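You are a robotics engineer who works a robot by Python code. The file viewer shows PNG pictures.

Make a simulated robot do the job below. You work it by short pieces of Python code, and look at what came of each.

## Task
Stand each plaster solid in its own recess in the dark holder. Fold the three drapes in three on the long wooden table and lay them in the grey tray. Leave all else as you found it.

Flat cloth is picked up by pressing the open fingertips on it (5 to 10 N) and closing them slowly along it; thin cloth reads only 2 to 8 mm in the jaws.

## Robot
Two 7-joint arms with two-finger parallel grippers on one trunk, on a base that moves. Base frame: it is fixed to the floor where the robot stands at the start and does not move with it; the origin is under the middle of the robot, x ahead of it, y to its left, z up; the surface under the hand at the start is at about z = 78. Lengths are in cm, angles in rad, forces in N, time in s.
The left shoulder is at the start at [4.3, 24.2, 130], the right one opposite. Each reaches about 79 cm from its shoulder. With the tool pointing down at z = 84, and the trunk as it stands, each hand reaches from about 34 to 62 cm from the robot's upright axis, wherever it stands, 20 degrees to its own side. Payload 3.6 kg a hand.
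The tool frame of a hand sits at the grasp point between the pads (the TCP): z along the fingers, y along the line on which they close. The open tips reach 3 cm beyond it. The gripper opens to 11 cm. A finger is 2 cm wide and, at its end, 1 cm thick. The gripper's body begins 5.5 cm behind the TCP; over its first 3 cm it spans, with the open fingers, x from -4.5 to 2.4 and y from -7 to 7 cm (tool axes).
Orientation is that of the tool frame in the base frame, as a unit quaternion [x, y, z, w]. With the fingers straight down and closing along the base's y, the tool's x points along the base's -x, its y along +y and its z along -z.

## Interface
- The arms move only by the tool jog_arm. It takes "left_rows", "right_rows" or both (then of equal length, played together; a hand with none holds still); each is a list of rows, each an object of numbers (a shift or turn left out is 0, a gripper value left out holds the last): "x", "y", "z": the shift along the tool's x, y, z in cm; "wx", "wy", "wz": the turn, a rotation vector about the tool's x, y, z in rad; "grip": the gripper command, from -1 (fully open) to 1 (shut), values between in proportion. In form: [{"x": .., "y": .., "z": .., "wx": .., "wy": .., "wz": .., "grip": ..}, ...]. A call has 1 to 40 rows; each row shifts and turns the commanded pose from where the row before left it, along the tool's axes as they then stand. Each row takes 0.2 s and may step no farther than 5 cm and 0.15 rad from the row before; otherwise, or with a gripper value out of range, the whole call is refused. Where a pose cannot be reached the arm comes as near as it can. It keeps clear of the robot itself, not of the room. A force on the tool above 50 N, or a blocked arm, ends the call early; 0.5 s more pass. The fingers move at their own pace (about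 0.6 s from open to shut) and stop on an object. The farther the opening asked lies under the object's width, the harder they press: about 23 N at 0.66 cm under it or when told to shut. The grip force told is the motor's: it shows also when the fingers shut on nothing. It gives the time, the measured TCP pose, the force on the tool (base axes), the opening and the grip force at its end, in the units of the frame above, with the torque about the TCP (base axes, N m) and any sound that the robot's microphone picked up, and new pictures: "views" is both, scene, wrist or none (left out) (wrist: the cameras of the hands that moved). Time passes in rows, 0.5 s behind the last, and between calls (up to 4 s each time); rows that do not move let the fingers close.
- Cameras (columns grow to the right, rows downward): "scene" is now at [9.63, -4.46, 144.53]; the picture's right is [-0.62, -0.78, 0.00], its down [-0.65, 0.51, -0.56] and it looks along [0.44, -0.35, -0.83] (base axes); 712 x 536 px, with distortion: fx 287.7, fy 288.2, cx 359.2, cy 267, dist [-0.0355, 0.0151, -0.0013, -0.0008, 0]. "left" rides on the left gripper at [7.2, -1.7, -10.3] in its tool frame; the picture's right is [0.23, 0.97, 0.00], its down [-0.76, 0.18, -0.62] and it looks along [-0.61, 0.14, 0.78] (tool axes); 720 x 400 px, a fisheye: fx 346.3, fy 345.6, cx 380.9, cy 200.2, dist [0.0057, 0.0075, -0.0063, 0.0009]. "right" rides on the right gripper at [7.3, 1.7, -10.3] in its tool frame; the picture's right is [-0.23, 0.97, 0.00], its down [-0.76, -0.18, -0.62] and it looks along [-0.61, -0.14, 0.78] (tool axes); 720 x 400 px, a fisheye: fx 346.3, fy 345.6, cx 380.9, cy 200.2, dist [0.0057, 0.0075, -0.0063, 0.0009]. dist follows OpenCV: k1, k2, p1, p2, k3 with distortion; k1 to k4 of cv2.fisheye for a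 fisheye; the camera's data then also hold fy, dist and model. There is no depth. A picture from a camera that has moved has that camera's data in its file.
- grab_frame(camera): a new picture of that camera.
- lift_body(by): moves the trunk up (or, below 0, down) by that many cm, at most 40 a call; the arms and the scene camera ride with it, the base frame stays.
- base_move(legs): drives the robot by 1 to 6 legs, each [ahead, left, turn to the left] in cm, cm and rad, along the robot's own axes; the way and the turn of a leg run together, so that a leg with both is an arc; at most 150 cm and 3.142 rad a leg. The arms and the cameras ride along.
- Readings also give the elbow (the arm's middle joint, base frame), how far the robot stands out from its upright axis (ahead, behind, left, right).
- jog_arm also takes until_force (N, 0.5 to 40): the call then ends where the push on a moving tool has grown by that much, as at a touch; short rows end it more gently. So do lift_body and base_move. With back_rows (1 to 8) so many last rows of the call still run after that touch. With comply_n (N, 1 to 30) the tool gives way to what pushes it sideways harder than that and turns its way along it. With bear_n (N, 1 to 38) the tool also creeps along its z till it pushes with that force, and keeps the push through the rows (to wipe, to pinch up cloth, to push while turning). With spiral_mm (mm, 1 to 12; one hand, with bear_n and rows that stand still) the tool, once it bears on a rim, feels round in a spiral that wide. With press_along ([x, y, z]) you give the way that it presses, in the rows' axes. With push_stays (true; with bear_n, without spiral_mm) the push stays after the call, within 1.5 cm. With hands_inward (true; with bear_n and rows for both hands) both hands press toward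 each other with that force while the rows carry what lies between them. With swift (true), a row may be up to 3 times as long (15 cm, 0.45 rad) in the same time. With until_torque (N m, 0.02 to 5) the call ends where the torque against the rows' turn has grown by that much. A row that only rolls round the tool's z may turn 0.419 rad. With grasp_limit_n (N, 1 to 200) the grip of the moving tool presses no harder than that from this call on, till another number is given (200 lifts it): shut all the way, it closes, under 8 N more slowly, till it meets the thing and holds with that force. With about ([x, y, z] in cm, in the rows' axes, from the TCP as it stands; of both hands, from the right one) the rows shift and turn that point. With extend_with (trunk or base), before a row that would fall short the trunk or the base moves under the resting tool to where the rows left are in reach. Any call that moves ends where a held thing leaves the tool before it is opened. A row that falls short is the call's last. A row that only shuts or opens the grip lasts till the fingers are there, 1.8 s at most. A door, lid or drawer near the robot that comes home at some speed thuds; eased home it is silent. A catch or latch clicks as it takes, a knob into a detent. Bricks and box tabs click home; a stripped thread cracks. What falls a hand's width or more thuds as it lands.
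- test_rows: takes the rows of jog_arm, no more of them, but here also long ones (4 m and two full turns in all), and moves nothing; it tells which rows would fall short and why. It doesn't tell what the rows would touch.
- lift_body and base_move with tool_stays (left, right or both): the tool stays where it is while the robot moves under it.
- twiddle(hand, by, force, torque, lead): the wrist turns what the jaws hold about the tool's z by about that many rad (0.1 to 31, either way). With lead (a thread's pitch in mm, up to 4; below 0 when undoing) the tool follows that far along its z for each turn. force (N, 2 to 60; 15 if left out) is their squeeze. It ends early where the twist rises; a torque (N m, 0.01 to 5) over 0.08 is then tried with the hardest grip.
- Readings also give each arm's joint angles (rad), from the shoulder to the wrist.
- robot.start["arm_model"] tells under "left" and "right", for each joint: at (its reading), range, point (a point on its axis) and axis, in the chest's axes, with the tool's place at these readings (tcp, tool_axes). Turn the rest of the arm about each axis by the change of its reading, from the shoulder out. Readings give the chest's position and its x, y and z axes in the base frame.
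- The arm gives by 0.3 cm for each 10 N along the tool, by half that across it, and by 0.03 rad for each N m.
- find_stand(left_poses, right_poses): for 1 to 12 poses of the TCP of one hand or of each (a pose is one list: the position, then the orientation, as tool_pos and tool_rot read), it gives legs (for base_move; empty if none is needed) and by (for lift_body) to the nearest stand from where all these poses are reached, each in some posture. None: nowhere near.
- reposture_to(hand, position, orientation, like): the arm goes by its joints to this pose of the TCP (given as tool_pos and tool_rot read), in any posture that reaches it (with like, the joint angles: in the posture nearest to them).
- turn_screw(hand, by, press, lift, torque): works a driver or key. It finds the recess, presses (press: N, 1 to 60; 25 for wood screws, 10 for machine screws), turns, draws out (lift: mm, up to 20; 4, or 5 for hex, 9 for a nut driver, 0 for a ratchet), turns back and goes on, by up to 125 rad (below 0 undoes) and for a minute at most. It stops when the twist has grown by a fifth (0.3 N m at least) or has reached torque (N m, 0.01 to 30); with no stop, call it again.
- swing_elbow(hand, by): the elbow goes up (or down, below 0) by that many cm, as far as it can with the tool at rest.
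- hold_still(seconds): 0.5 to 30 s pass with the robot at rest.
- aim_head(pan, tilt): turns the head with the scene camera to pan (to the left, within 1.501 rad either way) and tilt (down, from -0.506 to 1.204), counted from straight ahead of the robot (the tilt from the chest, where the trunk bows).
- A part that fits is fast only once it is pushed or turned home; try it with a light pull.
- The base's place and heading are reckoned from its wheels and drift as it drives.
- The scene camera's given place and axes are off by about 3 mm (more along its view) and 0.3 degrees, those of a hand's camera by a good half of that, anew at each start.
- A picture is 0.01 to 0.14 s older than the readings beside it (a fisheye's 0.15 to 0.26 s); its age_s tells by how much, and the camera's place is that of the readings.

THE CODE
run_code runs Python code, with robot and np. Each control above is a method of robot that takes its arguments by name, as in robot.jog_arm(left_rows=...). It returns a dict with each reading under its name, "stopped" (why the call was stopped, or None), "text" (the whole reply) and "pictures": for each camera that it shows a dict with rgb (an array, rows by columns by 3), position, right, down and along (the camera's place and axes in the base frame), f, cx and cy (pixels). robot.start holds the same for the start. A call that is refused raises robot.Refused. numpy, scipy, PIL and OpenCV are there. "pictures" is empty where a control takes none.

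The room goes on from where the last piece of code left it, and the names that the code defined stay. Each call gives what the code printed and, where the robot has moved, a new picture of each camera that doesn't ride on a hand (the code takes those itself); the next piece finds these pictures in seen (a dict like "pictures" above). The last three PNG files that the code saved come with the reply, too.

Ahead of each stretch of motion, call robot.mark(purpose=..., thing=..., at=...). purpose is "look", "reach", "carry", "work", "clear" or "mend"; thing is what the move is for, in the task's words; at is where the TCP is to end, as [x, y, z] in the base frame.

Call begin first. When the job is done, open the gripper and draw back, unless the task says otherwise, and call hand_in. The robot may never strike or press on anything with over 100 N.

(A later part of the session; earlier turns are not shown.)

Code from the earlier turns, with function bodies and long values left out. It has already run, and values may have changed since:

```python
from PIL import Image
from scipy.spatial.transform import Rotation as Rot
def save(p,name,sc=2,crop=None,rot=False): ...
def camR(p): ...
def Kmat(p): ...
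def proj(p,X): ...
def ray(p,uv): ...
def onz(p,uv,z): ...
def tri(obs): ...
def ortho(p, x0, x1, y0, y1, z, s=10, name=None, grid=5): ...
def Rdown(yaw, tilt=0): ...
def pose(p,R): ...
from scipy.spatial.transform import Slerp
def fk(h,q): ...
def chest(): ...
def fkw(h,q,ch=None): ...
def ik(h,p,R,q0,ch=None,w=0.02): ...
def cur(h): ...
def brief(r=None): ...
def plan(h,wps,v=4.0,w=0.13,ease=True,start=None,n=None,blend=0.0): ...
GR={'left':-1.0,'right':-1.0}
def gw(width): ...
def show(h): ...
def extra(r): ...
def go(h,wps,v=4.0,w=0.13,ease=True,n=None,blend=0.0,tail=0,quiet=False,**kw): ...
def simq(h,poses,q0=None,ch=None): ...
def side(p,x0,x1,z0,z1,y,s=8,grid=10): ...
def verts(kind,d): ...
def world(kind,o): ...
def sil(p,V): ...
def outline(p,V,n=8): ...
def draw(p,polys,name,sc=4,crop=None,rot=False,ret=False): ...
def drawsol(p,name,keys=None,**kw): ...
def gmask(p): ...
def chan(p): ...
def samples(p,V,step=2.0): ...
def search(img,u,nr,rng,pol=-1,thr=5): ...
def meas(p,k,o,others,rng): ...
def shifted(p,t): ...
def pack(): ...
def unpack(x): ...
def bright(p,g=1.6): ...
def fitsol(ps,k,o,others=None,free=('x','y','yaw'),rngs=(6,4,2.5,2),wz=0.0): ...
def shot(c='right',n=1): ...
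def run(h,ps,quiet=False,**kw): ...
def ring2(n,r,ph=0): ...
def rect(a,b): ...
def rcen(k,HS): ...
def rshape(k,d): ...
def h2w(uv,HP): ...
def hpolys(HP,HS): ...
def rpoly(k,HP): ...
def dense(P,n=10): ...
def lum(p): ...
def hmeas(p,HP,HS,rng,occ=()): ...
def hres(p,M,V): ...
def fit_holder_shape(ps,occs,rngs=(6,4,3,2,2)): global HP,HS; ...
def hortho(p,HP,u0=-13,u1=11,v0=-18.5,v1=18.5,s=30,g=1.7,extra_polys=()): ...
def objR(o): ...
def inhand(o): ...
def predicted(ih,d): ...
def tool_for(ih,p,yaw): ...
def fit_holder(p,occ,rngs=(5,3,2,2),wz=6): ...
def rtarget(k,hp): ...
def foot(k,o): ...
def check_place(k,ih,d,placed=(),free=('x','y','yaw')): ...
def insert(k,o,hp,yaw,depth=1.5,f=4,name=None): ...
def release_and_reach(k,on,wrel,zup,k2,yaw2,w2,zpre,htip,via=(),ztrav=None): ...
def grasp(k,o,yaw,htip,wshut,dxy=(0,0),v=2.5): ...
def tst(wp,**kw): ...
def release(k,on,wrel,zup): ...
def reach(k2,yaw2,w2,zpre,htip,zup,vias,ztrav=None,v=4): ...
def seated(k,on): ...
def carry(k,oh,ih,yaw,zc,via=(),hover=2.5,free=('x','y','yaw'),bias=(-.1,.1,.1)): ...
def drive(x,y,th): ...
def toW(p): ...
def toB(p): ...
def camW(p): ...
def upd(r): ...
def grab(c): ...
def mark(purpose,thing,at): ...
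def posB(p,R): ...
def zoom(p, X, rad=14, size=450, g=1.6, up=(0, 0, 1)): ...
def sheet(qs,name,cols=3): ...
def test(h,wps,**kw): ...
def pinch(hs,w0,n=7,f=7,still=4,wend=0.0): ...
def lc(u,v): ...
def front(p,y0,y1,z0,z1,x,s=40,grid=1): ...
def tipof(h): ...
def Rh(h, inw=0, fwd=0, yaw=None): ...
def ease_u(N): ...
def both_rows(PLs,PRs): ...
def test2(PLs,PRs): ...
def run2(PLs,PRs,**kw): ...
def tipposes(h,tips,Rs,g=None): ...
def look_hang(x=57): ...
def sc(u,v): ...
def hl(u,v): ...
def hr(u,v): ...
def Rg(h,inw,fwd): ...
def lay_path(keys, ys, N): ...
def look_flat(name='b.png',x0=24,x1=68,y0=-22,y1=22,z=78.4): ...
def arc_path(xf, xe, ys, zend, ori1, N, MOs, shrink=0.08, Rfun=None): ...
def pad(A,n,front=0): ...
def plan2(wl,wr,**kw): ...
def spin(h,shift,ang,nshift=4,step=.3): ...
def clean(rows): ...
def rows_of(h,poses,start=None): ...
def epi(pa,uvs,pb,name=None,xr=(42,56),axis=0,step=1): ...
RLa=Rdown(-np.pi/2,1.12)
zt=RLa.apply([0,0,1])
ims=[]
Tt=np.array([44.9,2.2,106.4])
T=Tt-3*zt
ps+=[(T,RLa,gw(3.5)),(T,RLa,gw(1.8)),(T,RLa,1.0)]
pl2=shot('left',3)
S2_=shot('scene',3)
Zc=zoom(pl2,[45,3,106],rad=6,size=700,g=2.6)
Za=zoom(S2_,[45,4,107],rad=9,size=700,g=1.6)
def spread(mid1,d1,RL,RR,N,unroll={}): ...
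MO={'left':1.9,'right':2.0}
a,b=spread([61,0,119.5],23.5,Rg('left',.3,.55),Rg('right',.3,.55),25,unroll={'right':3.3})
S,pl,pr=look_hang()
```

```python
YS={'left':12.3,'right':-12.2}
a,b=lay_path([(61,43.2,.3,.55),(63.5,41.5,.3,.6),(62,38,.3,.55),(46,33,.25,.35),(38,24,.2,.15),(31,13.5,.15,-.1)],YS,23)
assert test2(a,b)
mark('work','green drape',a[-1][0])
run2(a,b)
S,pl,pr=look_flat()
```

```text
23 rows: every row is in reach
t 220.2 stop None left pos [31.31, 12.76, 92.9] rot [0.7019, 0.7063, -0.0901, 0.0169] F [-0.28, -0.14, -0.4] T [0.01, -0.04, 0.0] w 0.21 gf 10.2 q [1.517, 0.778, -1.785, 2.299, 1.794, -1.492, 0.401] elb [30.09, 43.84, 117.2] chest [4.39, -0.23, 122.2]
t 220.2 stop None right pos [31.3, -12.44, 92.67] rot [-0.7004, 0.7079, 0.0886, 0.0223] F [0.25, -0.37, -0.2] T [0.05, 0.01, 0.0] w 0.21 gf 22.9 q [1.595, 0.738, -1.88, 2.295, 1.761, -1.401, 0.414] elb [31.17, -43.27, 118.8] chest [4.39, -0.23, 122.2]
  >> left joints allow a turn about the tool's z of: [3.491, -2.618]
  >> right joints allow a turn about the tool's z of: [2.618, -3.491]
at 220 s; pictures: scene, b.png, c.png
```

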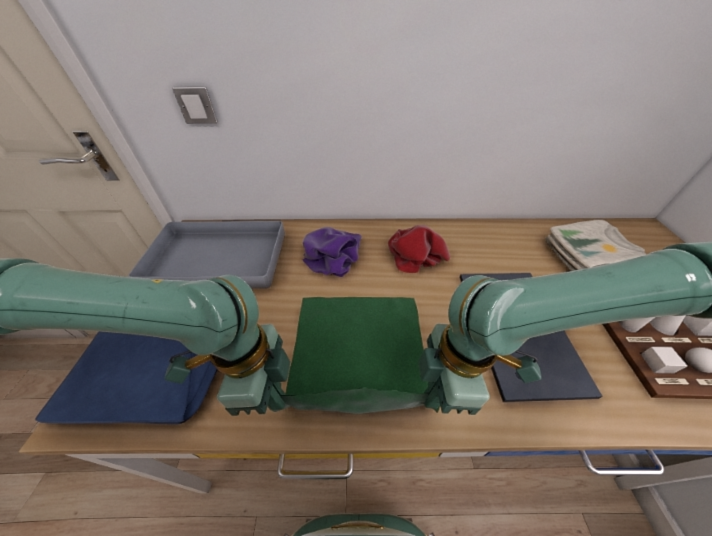

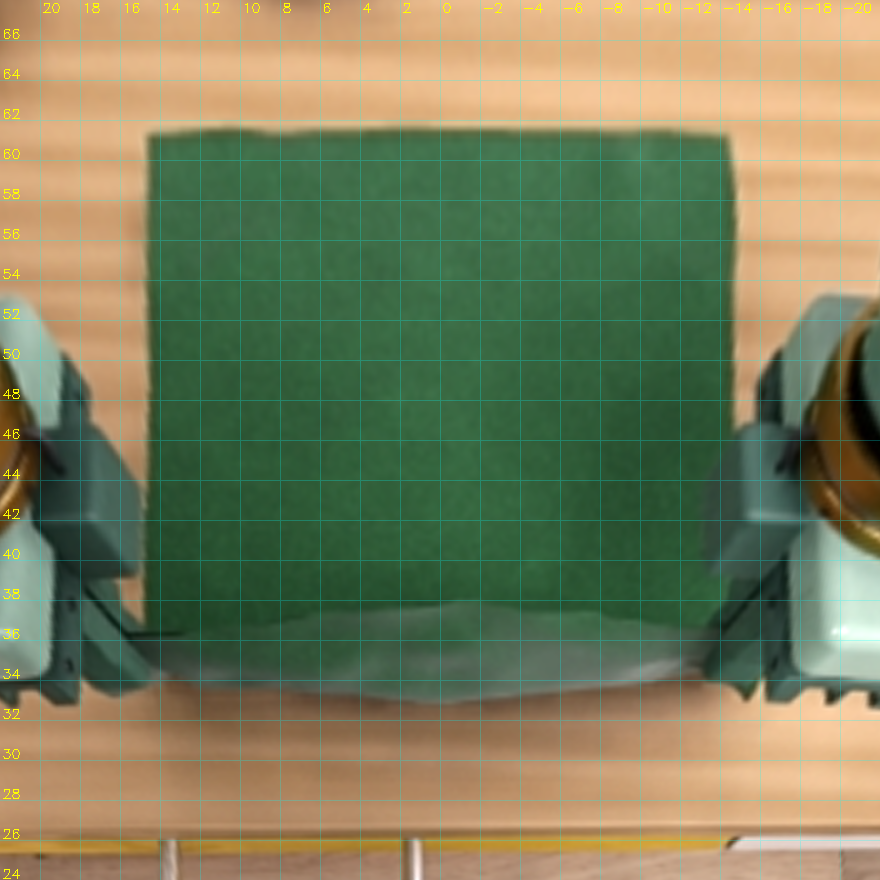

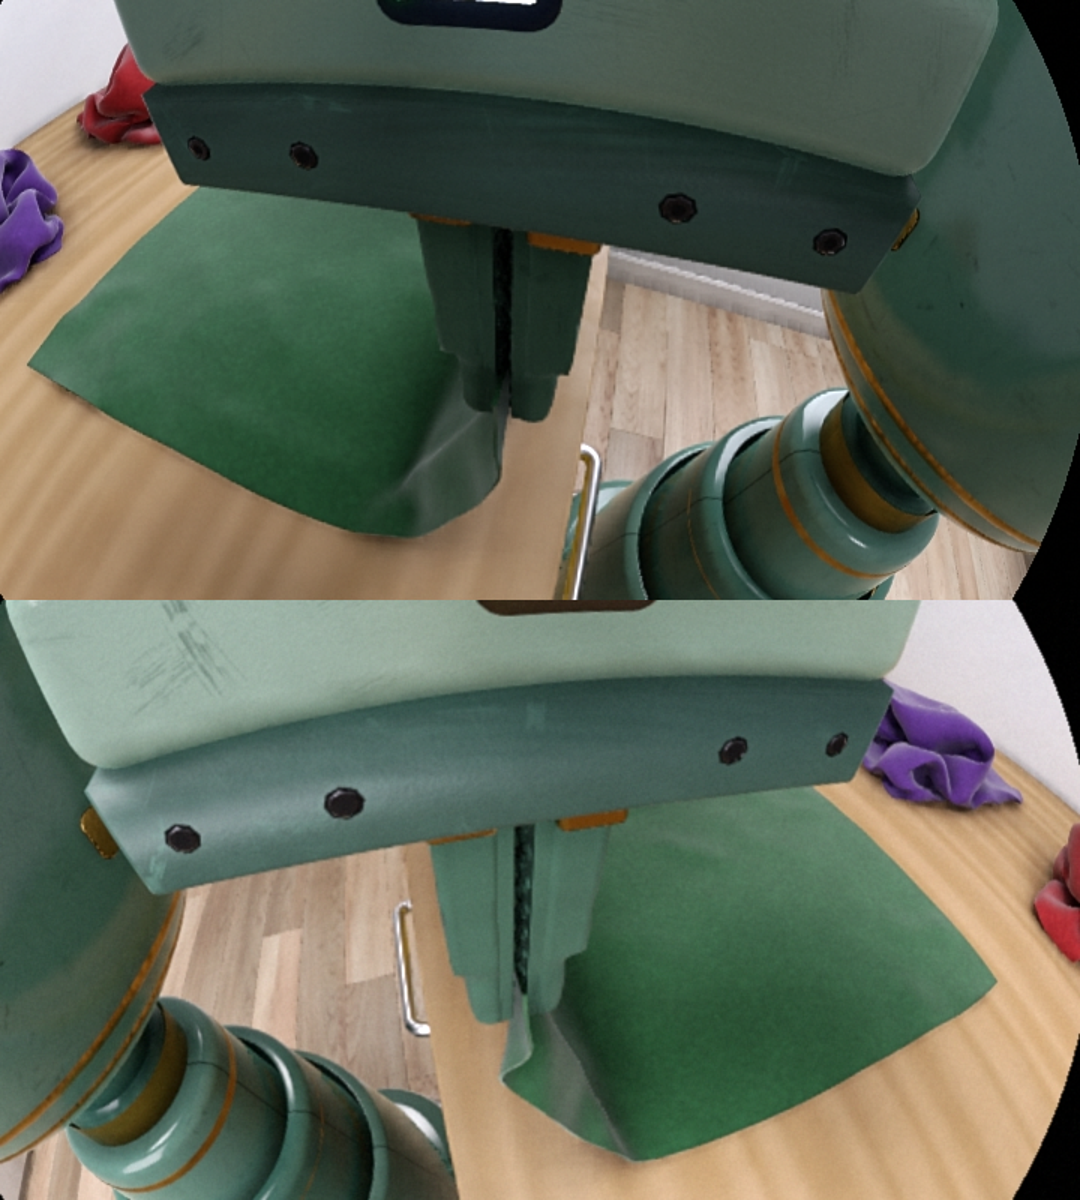

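```python
print('D',onz(pl,hl(27,364),78.4),onz(pl,hl(340,530),78.4),'C',onz(pr,hr(997,983),78.4),onz(pr,hr(700,1143),78.4))
YS={'left':13.0,'right':-12.7}
a,b=arc_path(34.4,47.1,YS,79.3,(.12,-.4),13,MO)
assert test2(a,b)
mark('work','green drape',a[-1][0])
run2(a,b)
S,pl,pr=look_flat()
```

```text
D [[61.667 14.264 78.4  ]] [[36.926 14.753 78.4  ]] C [[ 61.264 -15.44   78.4  ]] [[ 37.813 -15.465  78.4  ]]
13 rows: every row is in reach
t 223.5 stop None left pos [46.41, 13.37, 82.38] rot [0.6822, 0.7021, -0.1807, -0.0955] F [-0.17, -3.35, 6.1] T [0.01, 0.08, -0.01] w 0.21 gf 10.4 q [1.326, 0.41, -1.712, 1.196, 2.229, -1.648, -0.305] elb [34.02, 33.77, 111.1] chest [4.35, -0.24, 122.21]
t 223.5 stop None right pos [46.24, -12.98, 82.1] rot [-0.6826, 0.7008, 0.183, -0.097] F [1.12, 2.97, 0.5] T [0.07, 0.09, -0.02] w 0.21 gf 22.8 q [1.363, 0.384, -1.789, 1.183, 2.271, -1.59, -0.332] elb [34.63, -33.42, 111.81] chest [4.35, -0.24, 122.21]
  >> left joints allow a turn about the tool's z of: [2.967, -3.665]
  >> right joints allow a turn about the tool's z of: [3.665, -2.793]
at 223 s; pictures: scene, b.png, c.png
```

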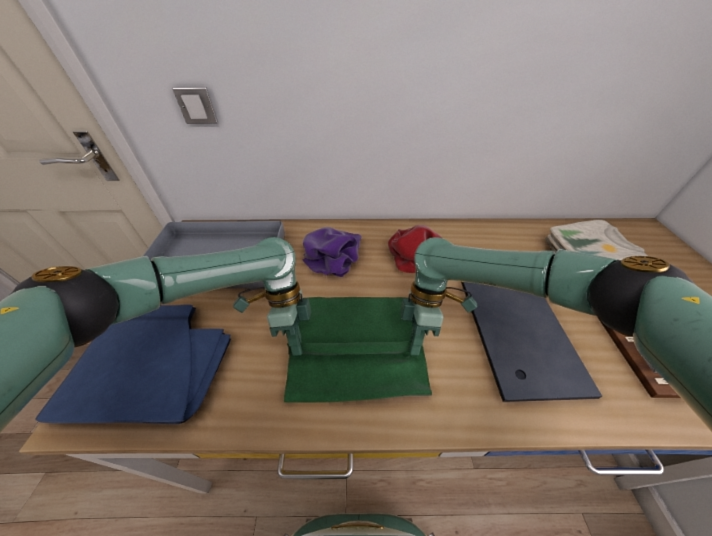

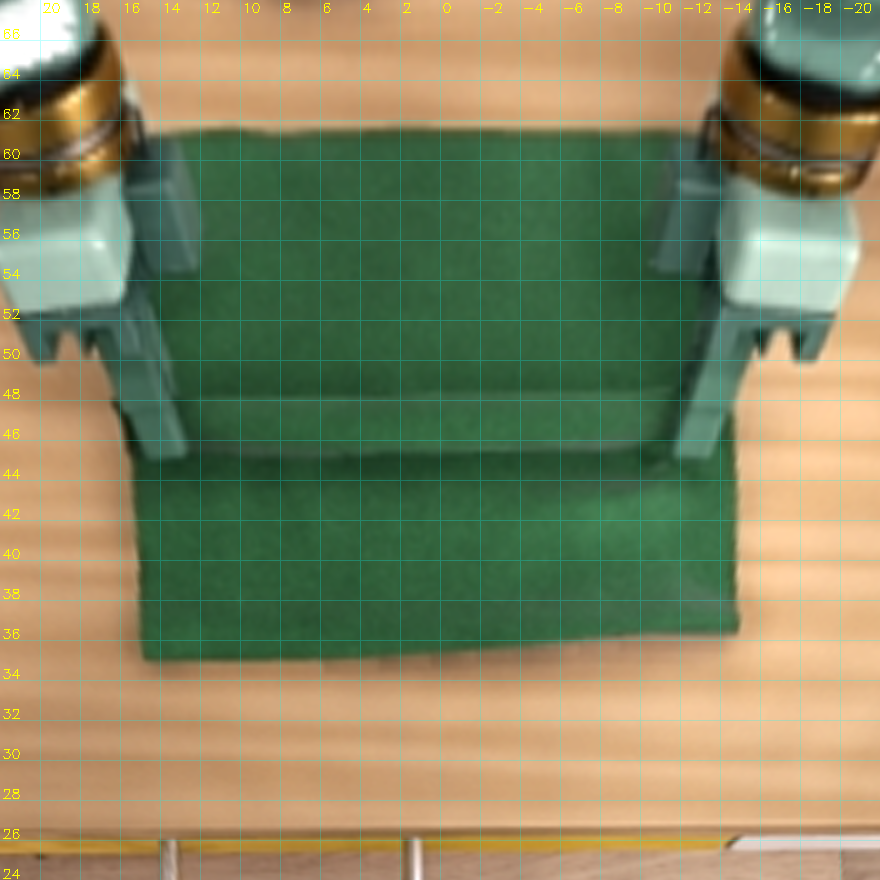

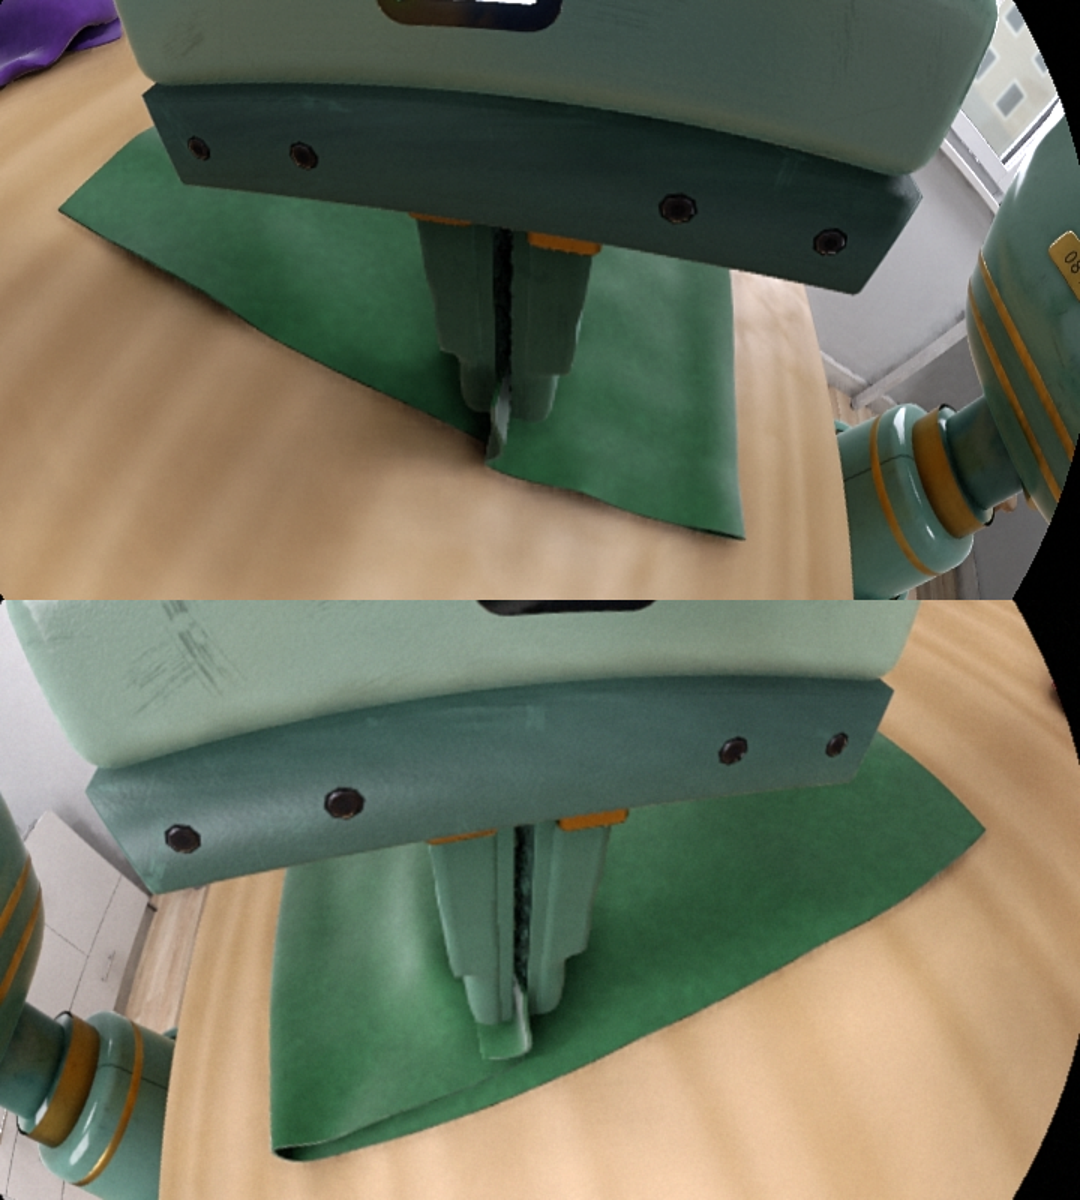

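```python
pL,RL=cur('left');pR,RR=cur('right')
mark('clear','green drape',pL+[3,0,4])
a=[(pL+[0,-.25,.45],RL,1.0),(pL+[0,-.25,.45],RL,gw(1.2)),(pL+[.1,-.25,.5],RL,gw(2.4)),(pL+[.4,-.25,.8],RL,gw(3.2))]
b=[(pR+[0,.15,.15],RR,1.0),(pR+[0,.15,.15],RR,gw(1.2)),(pR+[.1,.15,.2],RR,gw(2.4)),(pR+[.4,.15,.5],RR,gw(3.2))]
GR['left']=GR['right']=gw(3.2)
cl=np.array([59.0,12.7]);cr=np.array([58.7,-13.7])
wl=[(pL+[2,-.25,3.5],None),([*cl,86],Rh('left')),([*cl,84.5],None)];wr=[(pR+[2,.15,3.5],None),([*cr,86],Rh('right')),([*cr,84.5],None)]
n=8
a+=plan('left',wl,start=a[-1][:2],n=n,blend=.5);b+=plan('right',wr,start=b[-1][:2],n=n,blend=.5)
assert test2(a+[(np.r_[cl,80.8],Rh('left'),0)],b+[(np.r_[cr,80.8],Rh('right'),0)])
run2(a,b)
S,pl,pr=look_flat()
```

```text
13 rows: every row is in reach
t 226.6 stop None left pos [58.98, 12.75, 84.12] rot [0.7087, 0.7055, -0.0003, -0.004] F [-0.34, -0.45, -0.3] T [0.07, -0.03, -0.01] w 3.22 gf 0.1 q [1.401, 0.204, -1.703, 0.85, 1.909, -1.487, -0.466] elb [36.04, 27.47, 112.7] chest [4.45, -0.24, 122.14]
t 226.6 stop None right pos [58.78, -13.73, 84.43] rot [-0.7085, 0.7057, -0.0022, -0.0029] F [0.15, -0.38, -0.1] T [0.04, 0.03, -0.01] w 3.2 gf 0.1 q [1.443, 0.23, -1.787, 0.901, 1.955, -1.438, -0.459] elb [36.32, -28.66, 113.72] chest [4.45, -0.24, 122.14]
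  >> left joints allow a turn about the tool's z of: [2.443, -3.665]
  >> right joints allow a turn about the tool's z of: [3.665, -2.443]
at 227 s; pictures: scene, b.png, c.png
```

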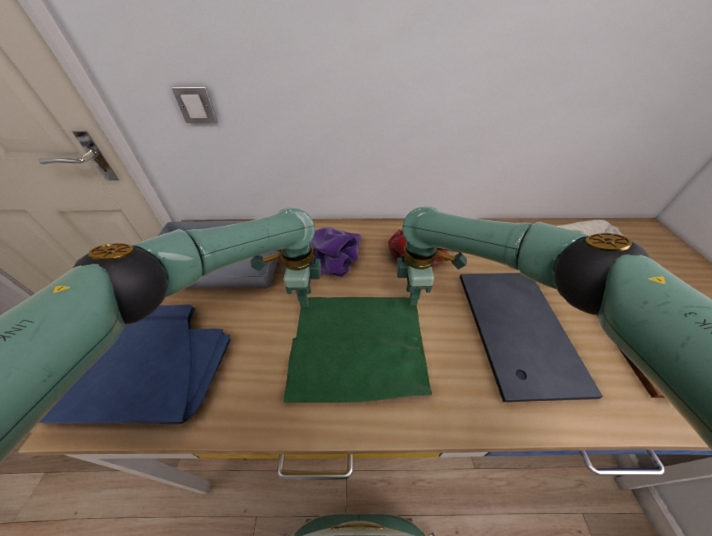

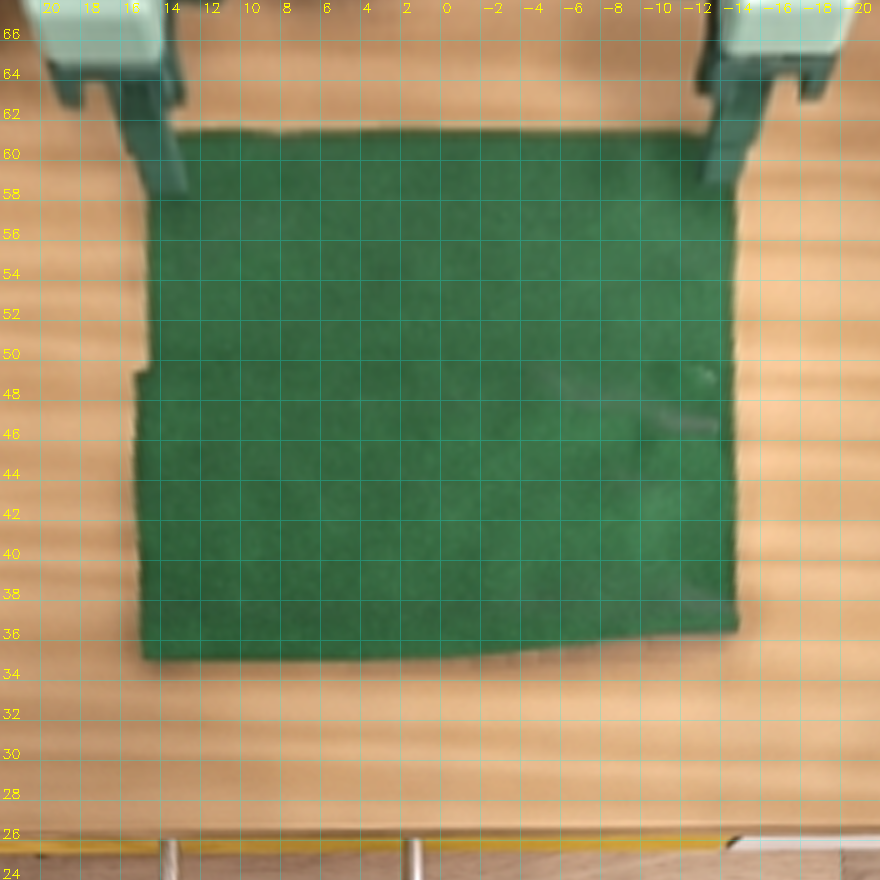

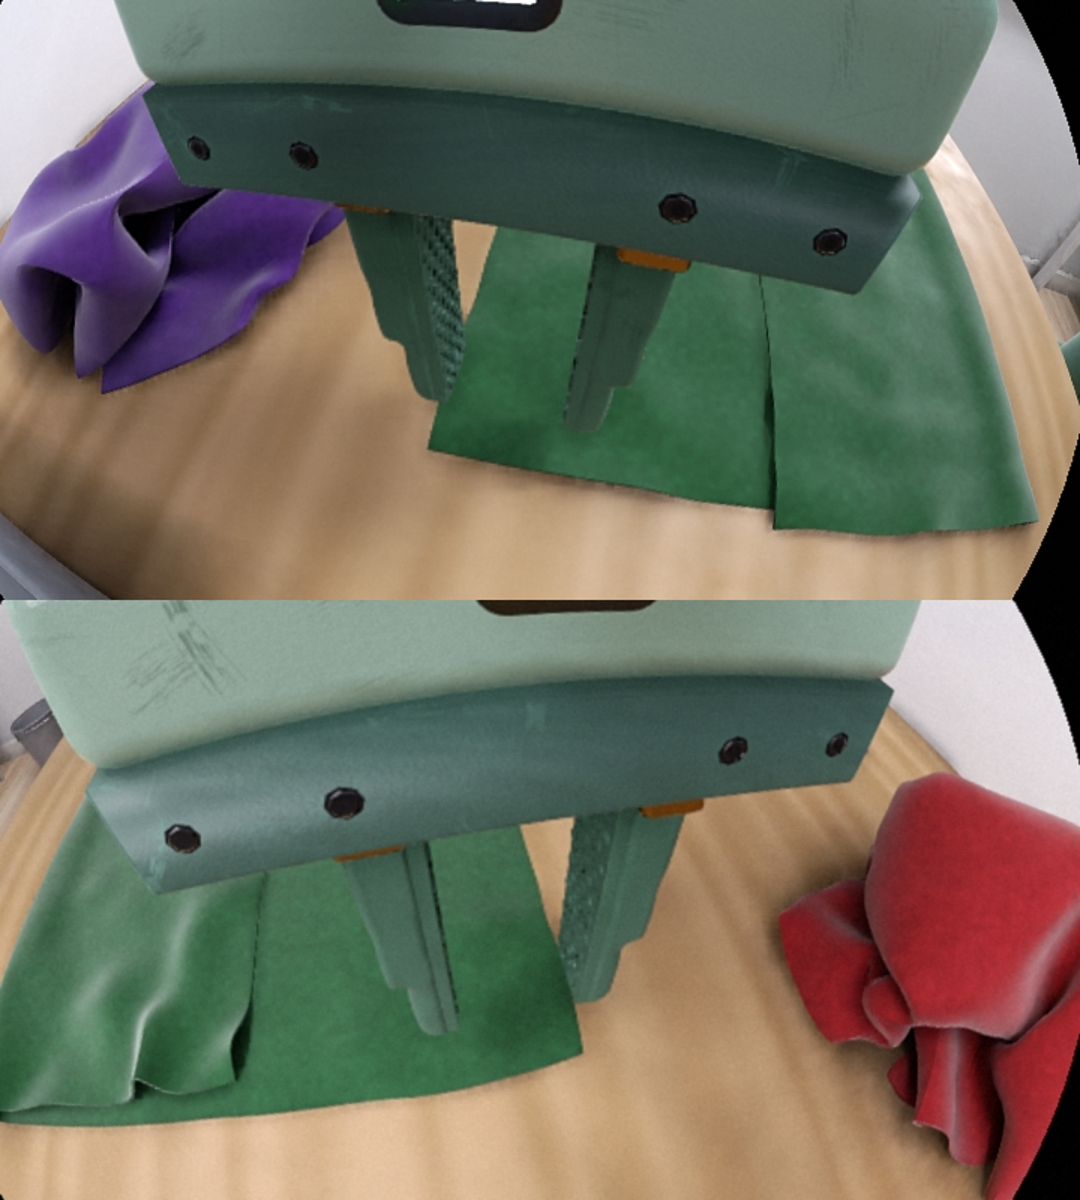

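```python
print('L: D',onz(pl,hl(428,449),78.45),'flap corner',onz(pl,hl(774,528),78.7),'flap edge',onz(pl,hl(762,280),78.7),'fold',onz(pl,hl(1037,520),78.7))
print('R: C',onz(pr,hr(583,1052),78.45),'flap corner',onz(pr,hr(237,1081),78.8),'flap edge',onz(pr,hr(262,880),78.7),'side',onz(pr,hr(400,1098),78.45))
```

```text
L: D [[61.266 14.389 78.45 ]] flap corner [[49.511 15.136 78.7  ]] flap edge [[49.501  4.305 78.7  ]] fold [[35.133 14.521 78.7  ]]
R: C [[ 61.012 -15.328  78.45 ]] flap corner [[ 49.09  -14.353  78.8  ]] flap edge [[49.624 -5.121 78.7  ]] side [[ 54.76  -15.624  78.45 ]]
at 227 s; pictures: none, as the robot has not moved
```

```python
def pinch2(hs,w0,shift={},n=7,f=7,still=4):
    kw={}
    for h in hs:
        R=cur(h)[1];s=R.inv().apply(np.array(shift.get(h,[0,0,0]),float))/n
        kw[h+'_rows']=[{'grip':gw(w0)}]*still+[{'x':float(s[0]),'y':float(s[1]),'grip':gw(w0*(1-(i+1)/n))} for i in range(n)]+[{'grip':1.0}]
    r=upd(robot.jog_arm(bear_n=f,**kw))
    for h in hs: GR[h]=1.0;show(h)
    extra(r)
cl=np.array([58.8,12.7]);cr=np.array([58.6,-13.65])
mark('reach','green drape',[*cl,81.4])
a,b=plan2([([*cl,81.8],Rh('left'))],[([*cr,81.7],Rh('right'))],v=1.5)
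run2(a,b)
mark('work','green drape',[cl[0]-1.6,cl[1],81.4])
pinch2(['left','right'],3.2,shift={'left':[-1.5,0,0],'right':[-1.5,0,0]})
def look_hands(crop=(200,20,540,250),sc=3,g=1.6):
    pl=shot('left',3);pr=shot('right',3)
    a=np.vstack([bright(p,g)['rgb'][crop[1]:crop[3],crop[0]:crop[2]][::-1,::-1] for p in(pl,pr)])
    Image.fromarray(a).resize((int(a.shape[1]*sc),int(a.shape[0]*sc)),Image.LANCZOS).save('a.png');return pl,pr
pl,pr=look_hands(sc=2.5)
```

```text
t 227.8 stop None left pos [58.75, 12.69, 81.77] rot [0.7062, 0.7081, -0.002, 0.0001] F [-0.07, -0.21, -0.1] T [0.04, 0.01, 0.0] w 3.22 gf 0.1 q [1.354, 0.182, -1.698, 0.796, 1.869, -1.431, -0.504] elb [35.73, 26.82, 111.3] chest [4.46, -0.21, 122.14]
t 227.8 stop None right pos [58.6, -13.6, 81.69] rot [-0.7085, 0.7057, 0.001, -0.0001] F [0.16, -0.48, 0.0] T [0.05, 0.03, -0.01] w 3.2 gf 0.0 q [1.384, 0.197, -1.777, 0.819, 1.92, -1.391, -0.515] elb [35.87, -27.61, 111.99] chest [4.46, -0.21, 122.14]
  >> left joints allow a turn about the tool's z of: [2.443, -3.665]
  >> right joints allow a turn about the tool's z of: [3.665, -2.443]
t 230.3 stop None left pos [57.37, 12.63, 81.47] rot [0.7061, 0.7081, -0.0007, 0.0041] F [2.06, -1.85, 6.9] T [-0.01, -0.06, 0.01] w 0.26 gf 5.8 q [1.351, 0.236, -1.712, 0.918, 1.836, -1.412, -0.435] elb [35.44, 28.37, 111.3] chest [4.35, -0.23, 122.14]
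t 230.3 stop None right pos [57.2, -13.46, 81.32] rot [-0.7081, 0.7062, 0.0012, 0.0029] F [2.24, 1.4, 6.5] T [0.07, -0.0, 0.0] w 0.26 gf 4.6 q [1.382, 0.243, -1.789, 0.929, 1.885, -1.368, -0.452] elb [35.67, -29.06, 112.0] chest [4.35, -0.23, 122.14]
  >> left joints allow a turn about the tool's z of: [2.443, -3.491]
  >> right joints allow a turn about the tool's z of: [3.665, -2.443]
at 230 s; pictures: scene, a.png
```

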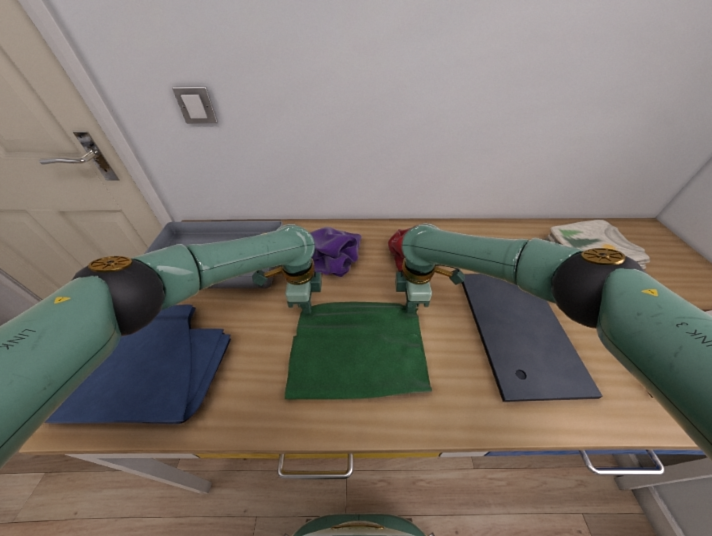

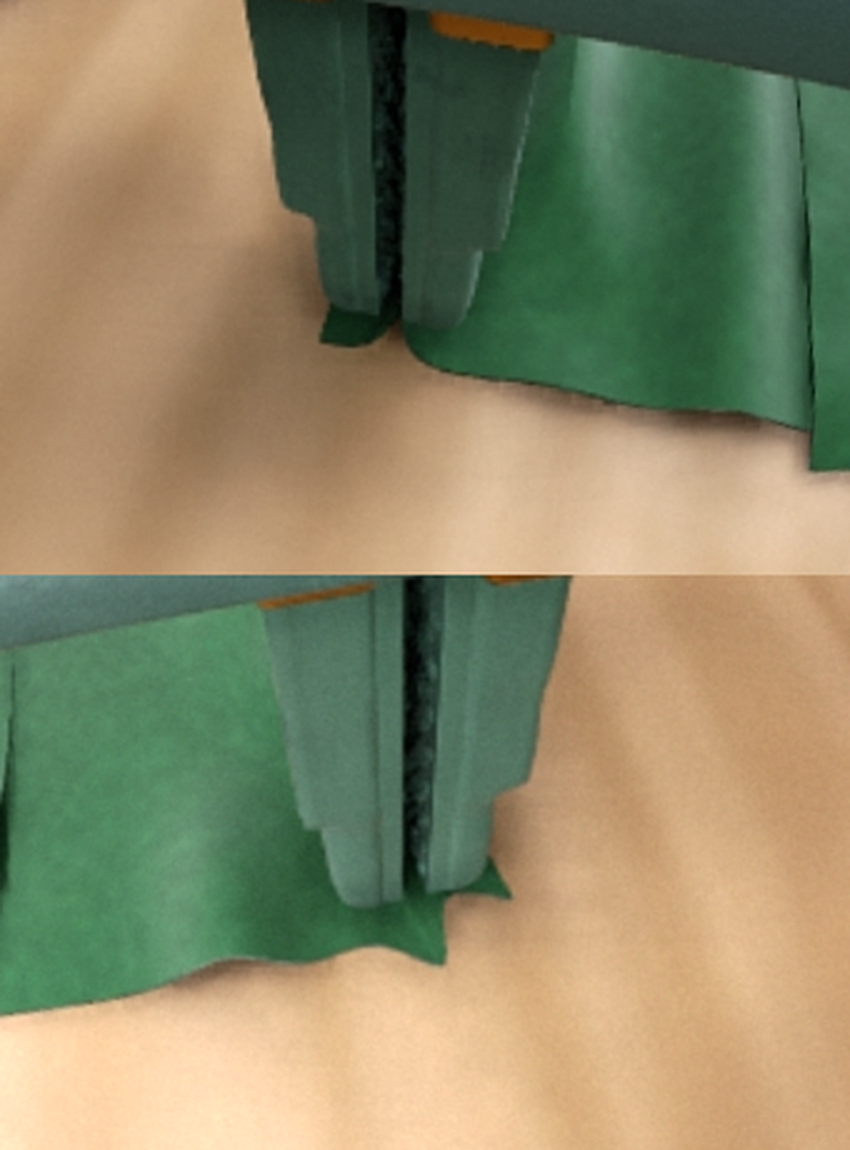

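```python
S=shot('scene',4);ortho(bright(S,1.5),30,62,-18,18,78.6,s=20,name='a.png',grid=2)
YS={'left':12.7,'right':-13.5}
a,b=arc_path(49.4,41.6,YS,80.1,(0,.45),11,{'left':0,'right':0},shrink=.1)
for P in(a,b): P[0]=(P[0][0]+[0,0,.3],P[0][1],1.0)
assert test2(a,b)
mark('work','green drape',a[-1][0])
run2(a,b)
S,pl,pr=look_flat(z=78.8)
```

```text
11 rows: every row is in reach
t 233.1 stop None left pos [40.19, 12.73, 82.52] rot [0.6908, 0.6884, 0.1565, 0.1562] F [-0.5, -1.58, 0.3] T [-0.04, -0.03, -0.02] w 0.26 gf 5.3 q [1.325, 0.599, -1.976, 2.068, 0.963, -1.527, 0.66] elb [31.38, 39.36, 111.2] chest [4.42, -0.23, 122.14]
t 233.1 stop None right pos [40.22, -13.59, 82.5] rot [-0.688, 0.6905, -0.1591, 0.1566] F [-0.43, 0.95, -0.3] T [0.1, -0.07, 0.05] w 0.26 gf 4.6 q [1.382, 0.586, -2.046, 2.073, 0.956, -1.496, 0.707] elb [32.08, -39.51, 112.39] chest [4.42, -0.23, 122.14]
  >> left joints allow a turn about the tool's z of: [4.014, -3.665]
  >> right joints allow a turn about the tool's z of: [3.665, -4.014]
at 233 s; pictures: scene, a.png, b.png, c.png
```

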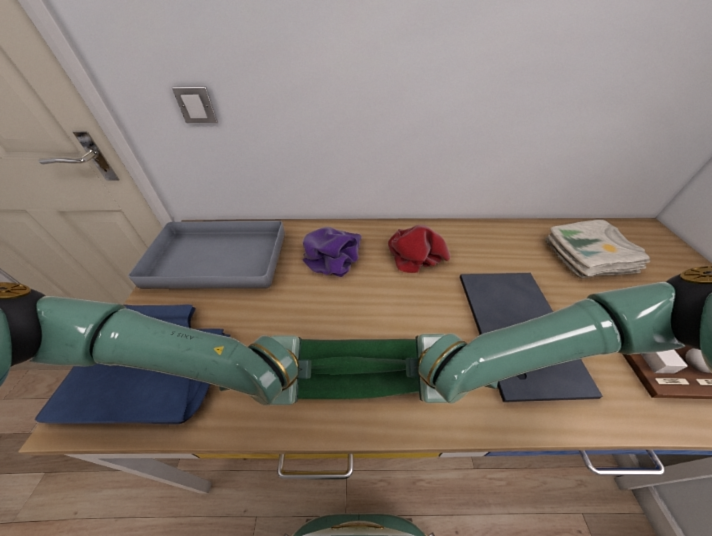

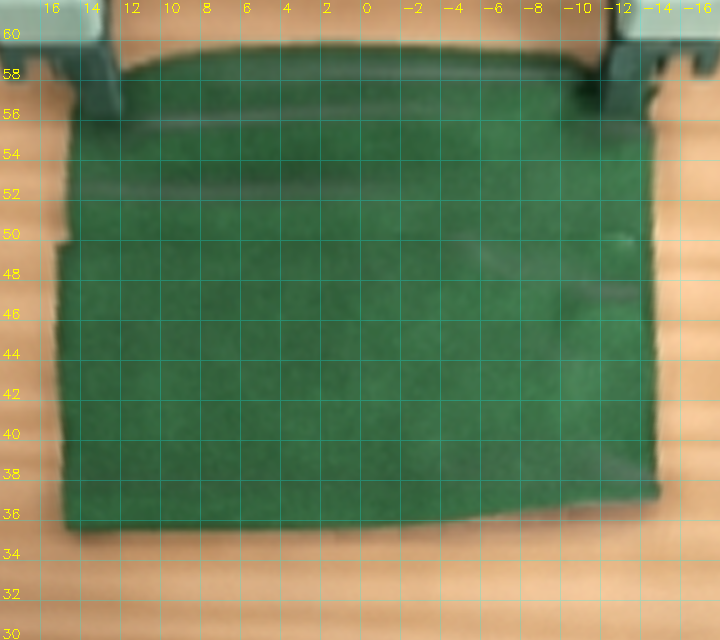

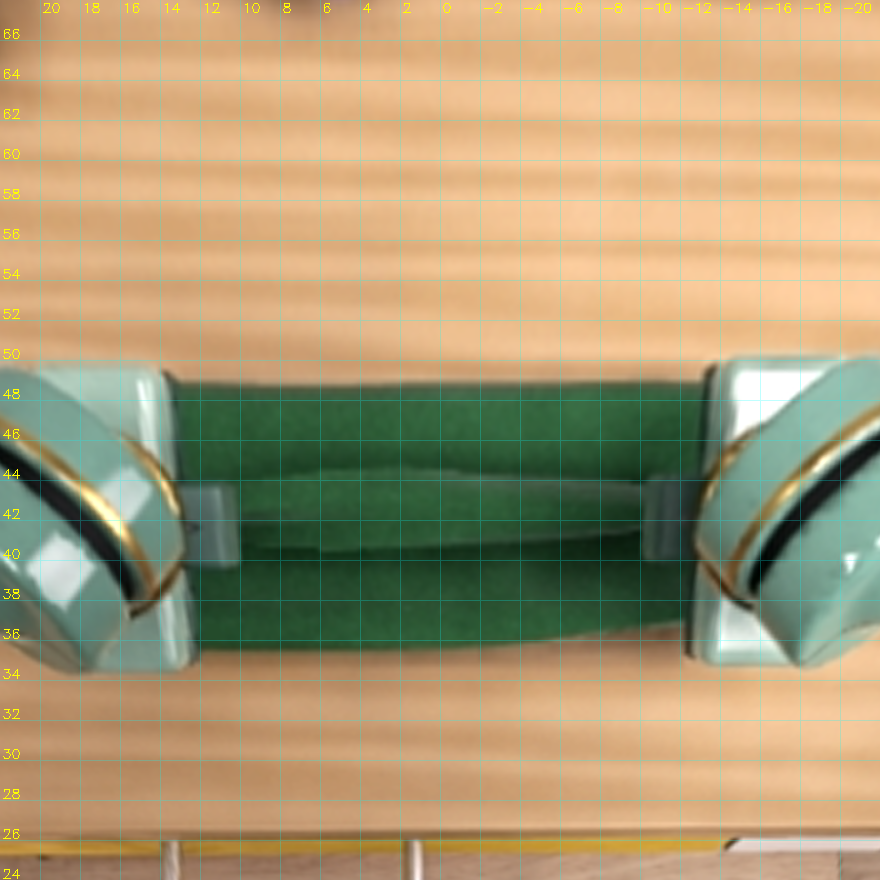

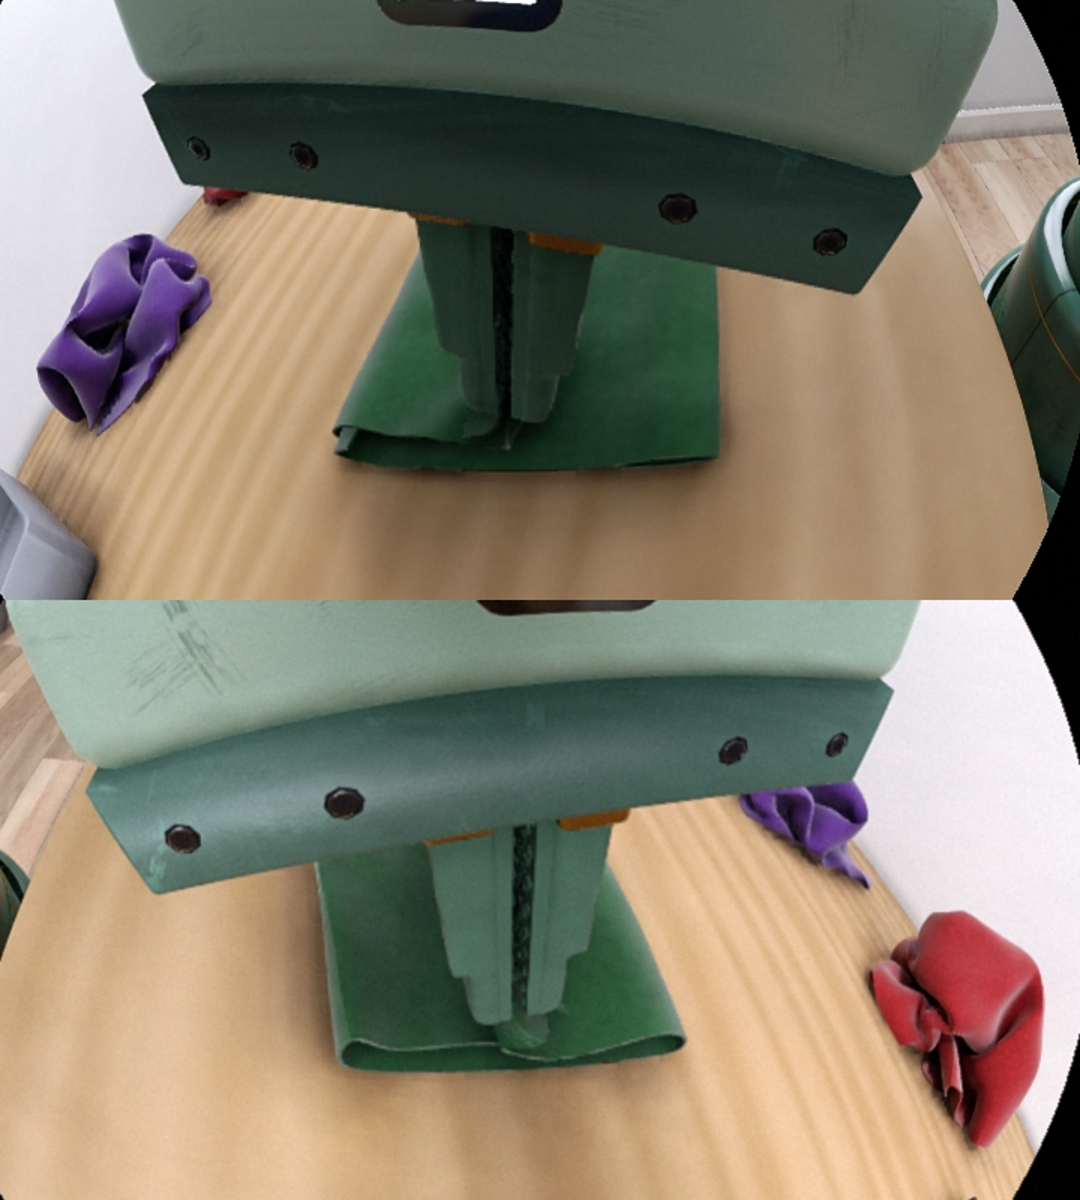

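```python
import inspect
look_flat()
print(cur('left'), cur('right'))
```

```text
(array([40.19, 12.73, 82.52]), Rotation.from_matrix(array([[ 0.003,  0.902,  0.431],
                            [ 1.   , -0.003, -0.   ],
                            [ 0.001,  0.431, -0.902]]))) (array([ 40.22, -13.59,  82.5 ]), Rotation.from_matrix(array([[-0.004, -0.9  ,  0.435],
                            [-1.   ,  0.003, -0.004],
                            [ 0.003, -0.435, -0.9  ]])))
at 233 s; pictures: b.png, c.png
```

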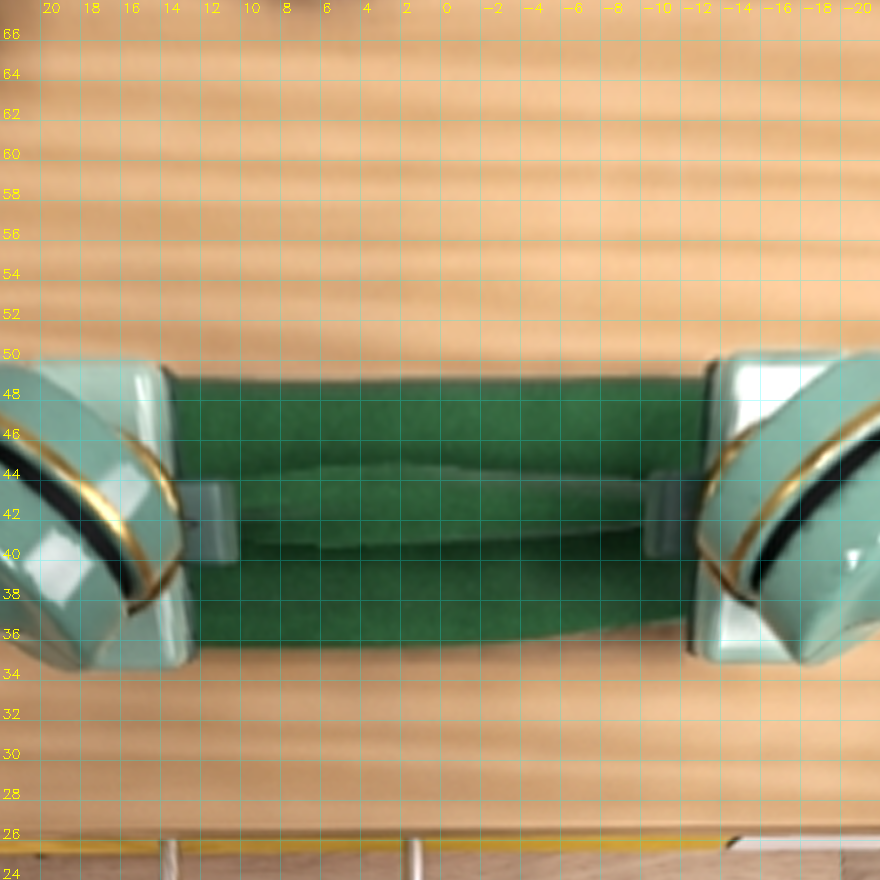

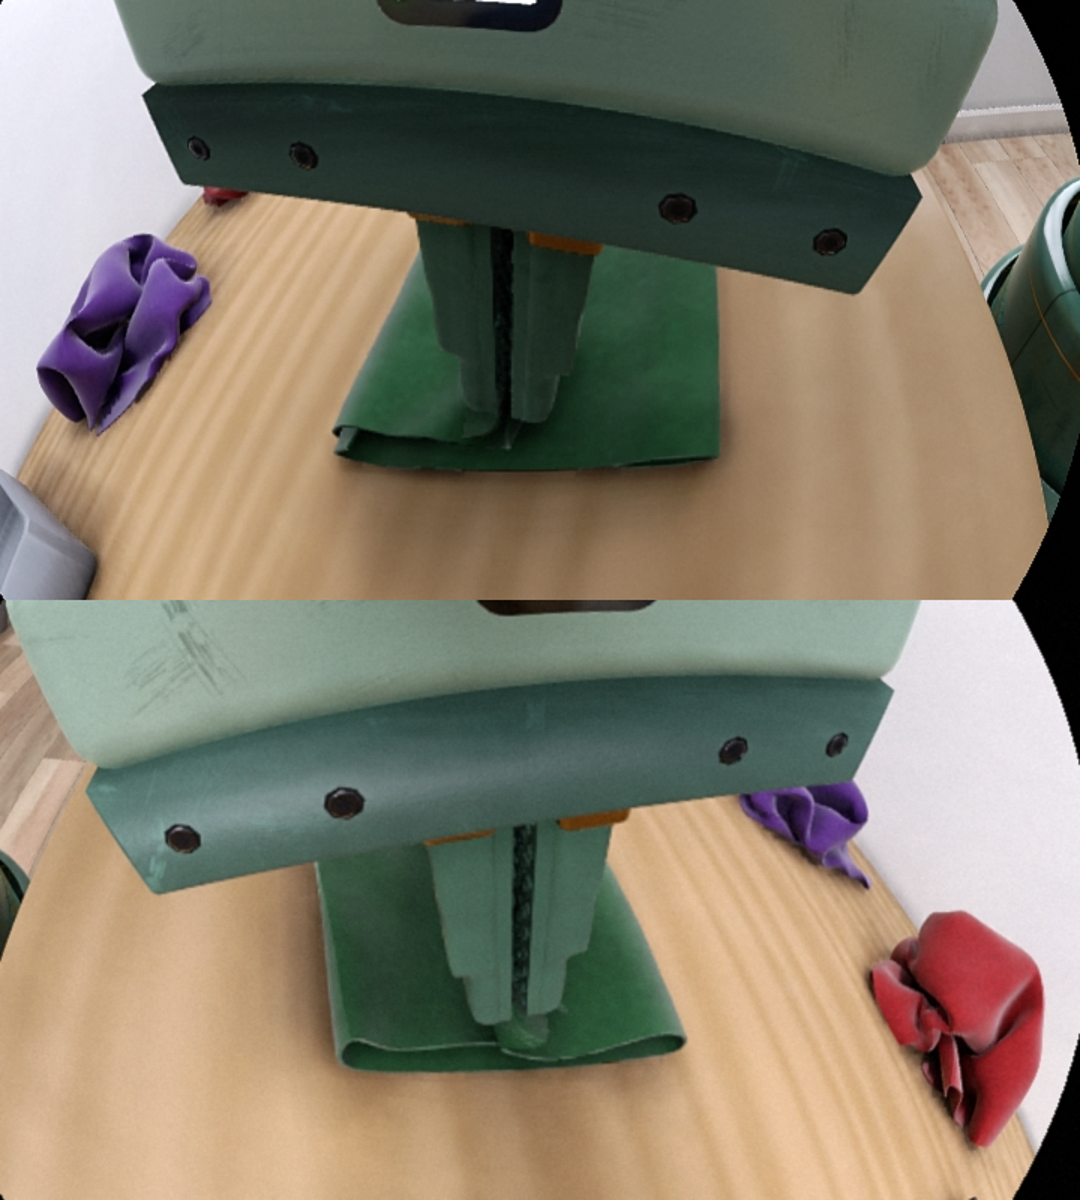

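```python
pl,pr=look_hands(crop=(230,60,520,200),sc=4,g=2.0)
S=shot('scene',6)
print(proj(S,[42,0,79]))
save(bright(S,1.8),'b.png',6,crop=(270,240,450,350))
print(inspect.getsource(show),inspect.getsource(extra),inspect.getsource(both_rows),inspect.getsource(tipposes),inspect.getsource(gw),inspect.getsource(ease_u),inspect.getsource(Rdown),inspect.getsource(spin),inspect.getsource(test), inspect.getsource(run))
```

```text
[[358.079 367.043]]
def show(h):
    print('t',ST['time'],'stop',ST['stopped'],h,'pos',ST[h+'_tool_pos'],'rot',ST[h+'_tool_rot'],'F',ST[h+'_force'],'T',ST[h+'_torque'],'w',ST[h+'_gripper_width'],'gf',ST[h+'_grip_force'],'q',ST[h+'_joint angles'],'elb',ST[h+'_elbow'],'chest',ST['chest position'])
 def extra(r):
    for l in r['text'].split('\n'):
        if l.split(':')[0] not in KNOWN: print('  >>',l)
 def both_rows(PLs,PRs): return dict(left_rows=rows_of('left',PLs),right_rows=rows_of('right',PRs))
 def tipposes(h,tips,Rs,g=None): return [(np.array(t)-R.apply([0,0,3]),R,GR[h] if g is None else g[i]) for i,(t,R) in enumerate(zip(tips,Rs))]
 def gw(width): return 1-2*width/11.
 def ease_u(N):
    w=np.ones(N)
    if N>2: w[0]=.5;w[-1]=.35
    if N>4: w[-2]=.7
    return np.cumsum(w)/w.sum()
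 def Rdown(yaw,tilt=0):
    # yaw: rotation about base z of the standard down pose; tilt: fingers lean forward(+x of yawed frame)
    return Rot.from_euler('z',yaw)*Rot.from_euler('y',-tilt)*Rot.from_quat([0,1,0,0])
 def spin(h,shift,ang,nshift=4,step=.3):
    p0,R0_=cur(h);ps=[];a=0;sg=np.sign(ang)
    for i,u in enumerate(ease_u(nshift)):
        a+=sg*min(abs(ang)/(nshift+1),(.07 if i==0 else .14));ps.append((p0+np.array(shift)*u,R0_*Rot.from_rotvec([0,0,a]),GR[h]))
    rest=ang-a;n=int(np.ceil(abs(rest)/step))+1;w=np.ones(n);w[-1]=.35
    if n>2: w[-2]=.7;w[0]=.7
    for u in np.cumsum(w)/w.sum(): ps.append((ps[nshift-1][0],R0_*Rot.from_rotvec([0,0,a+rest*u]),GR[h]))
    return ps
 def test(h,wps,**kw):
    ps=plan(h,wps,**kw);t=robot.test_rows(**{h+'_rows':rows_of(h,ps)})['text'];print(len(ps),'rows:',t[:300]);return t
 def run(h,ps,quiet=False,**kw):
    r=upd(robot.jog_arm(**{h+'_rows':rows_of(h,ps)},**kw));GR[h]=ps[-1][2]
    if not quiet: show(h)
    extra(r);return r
at 233 s; pictures: a.png, b.png
```

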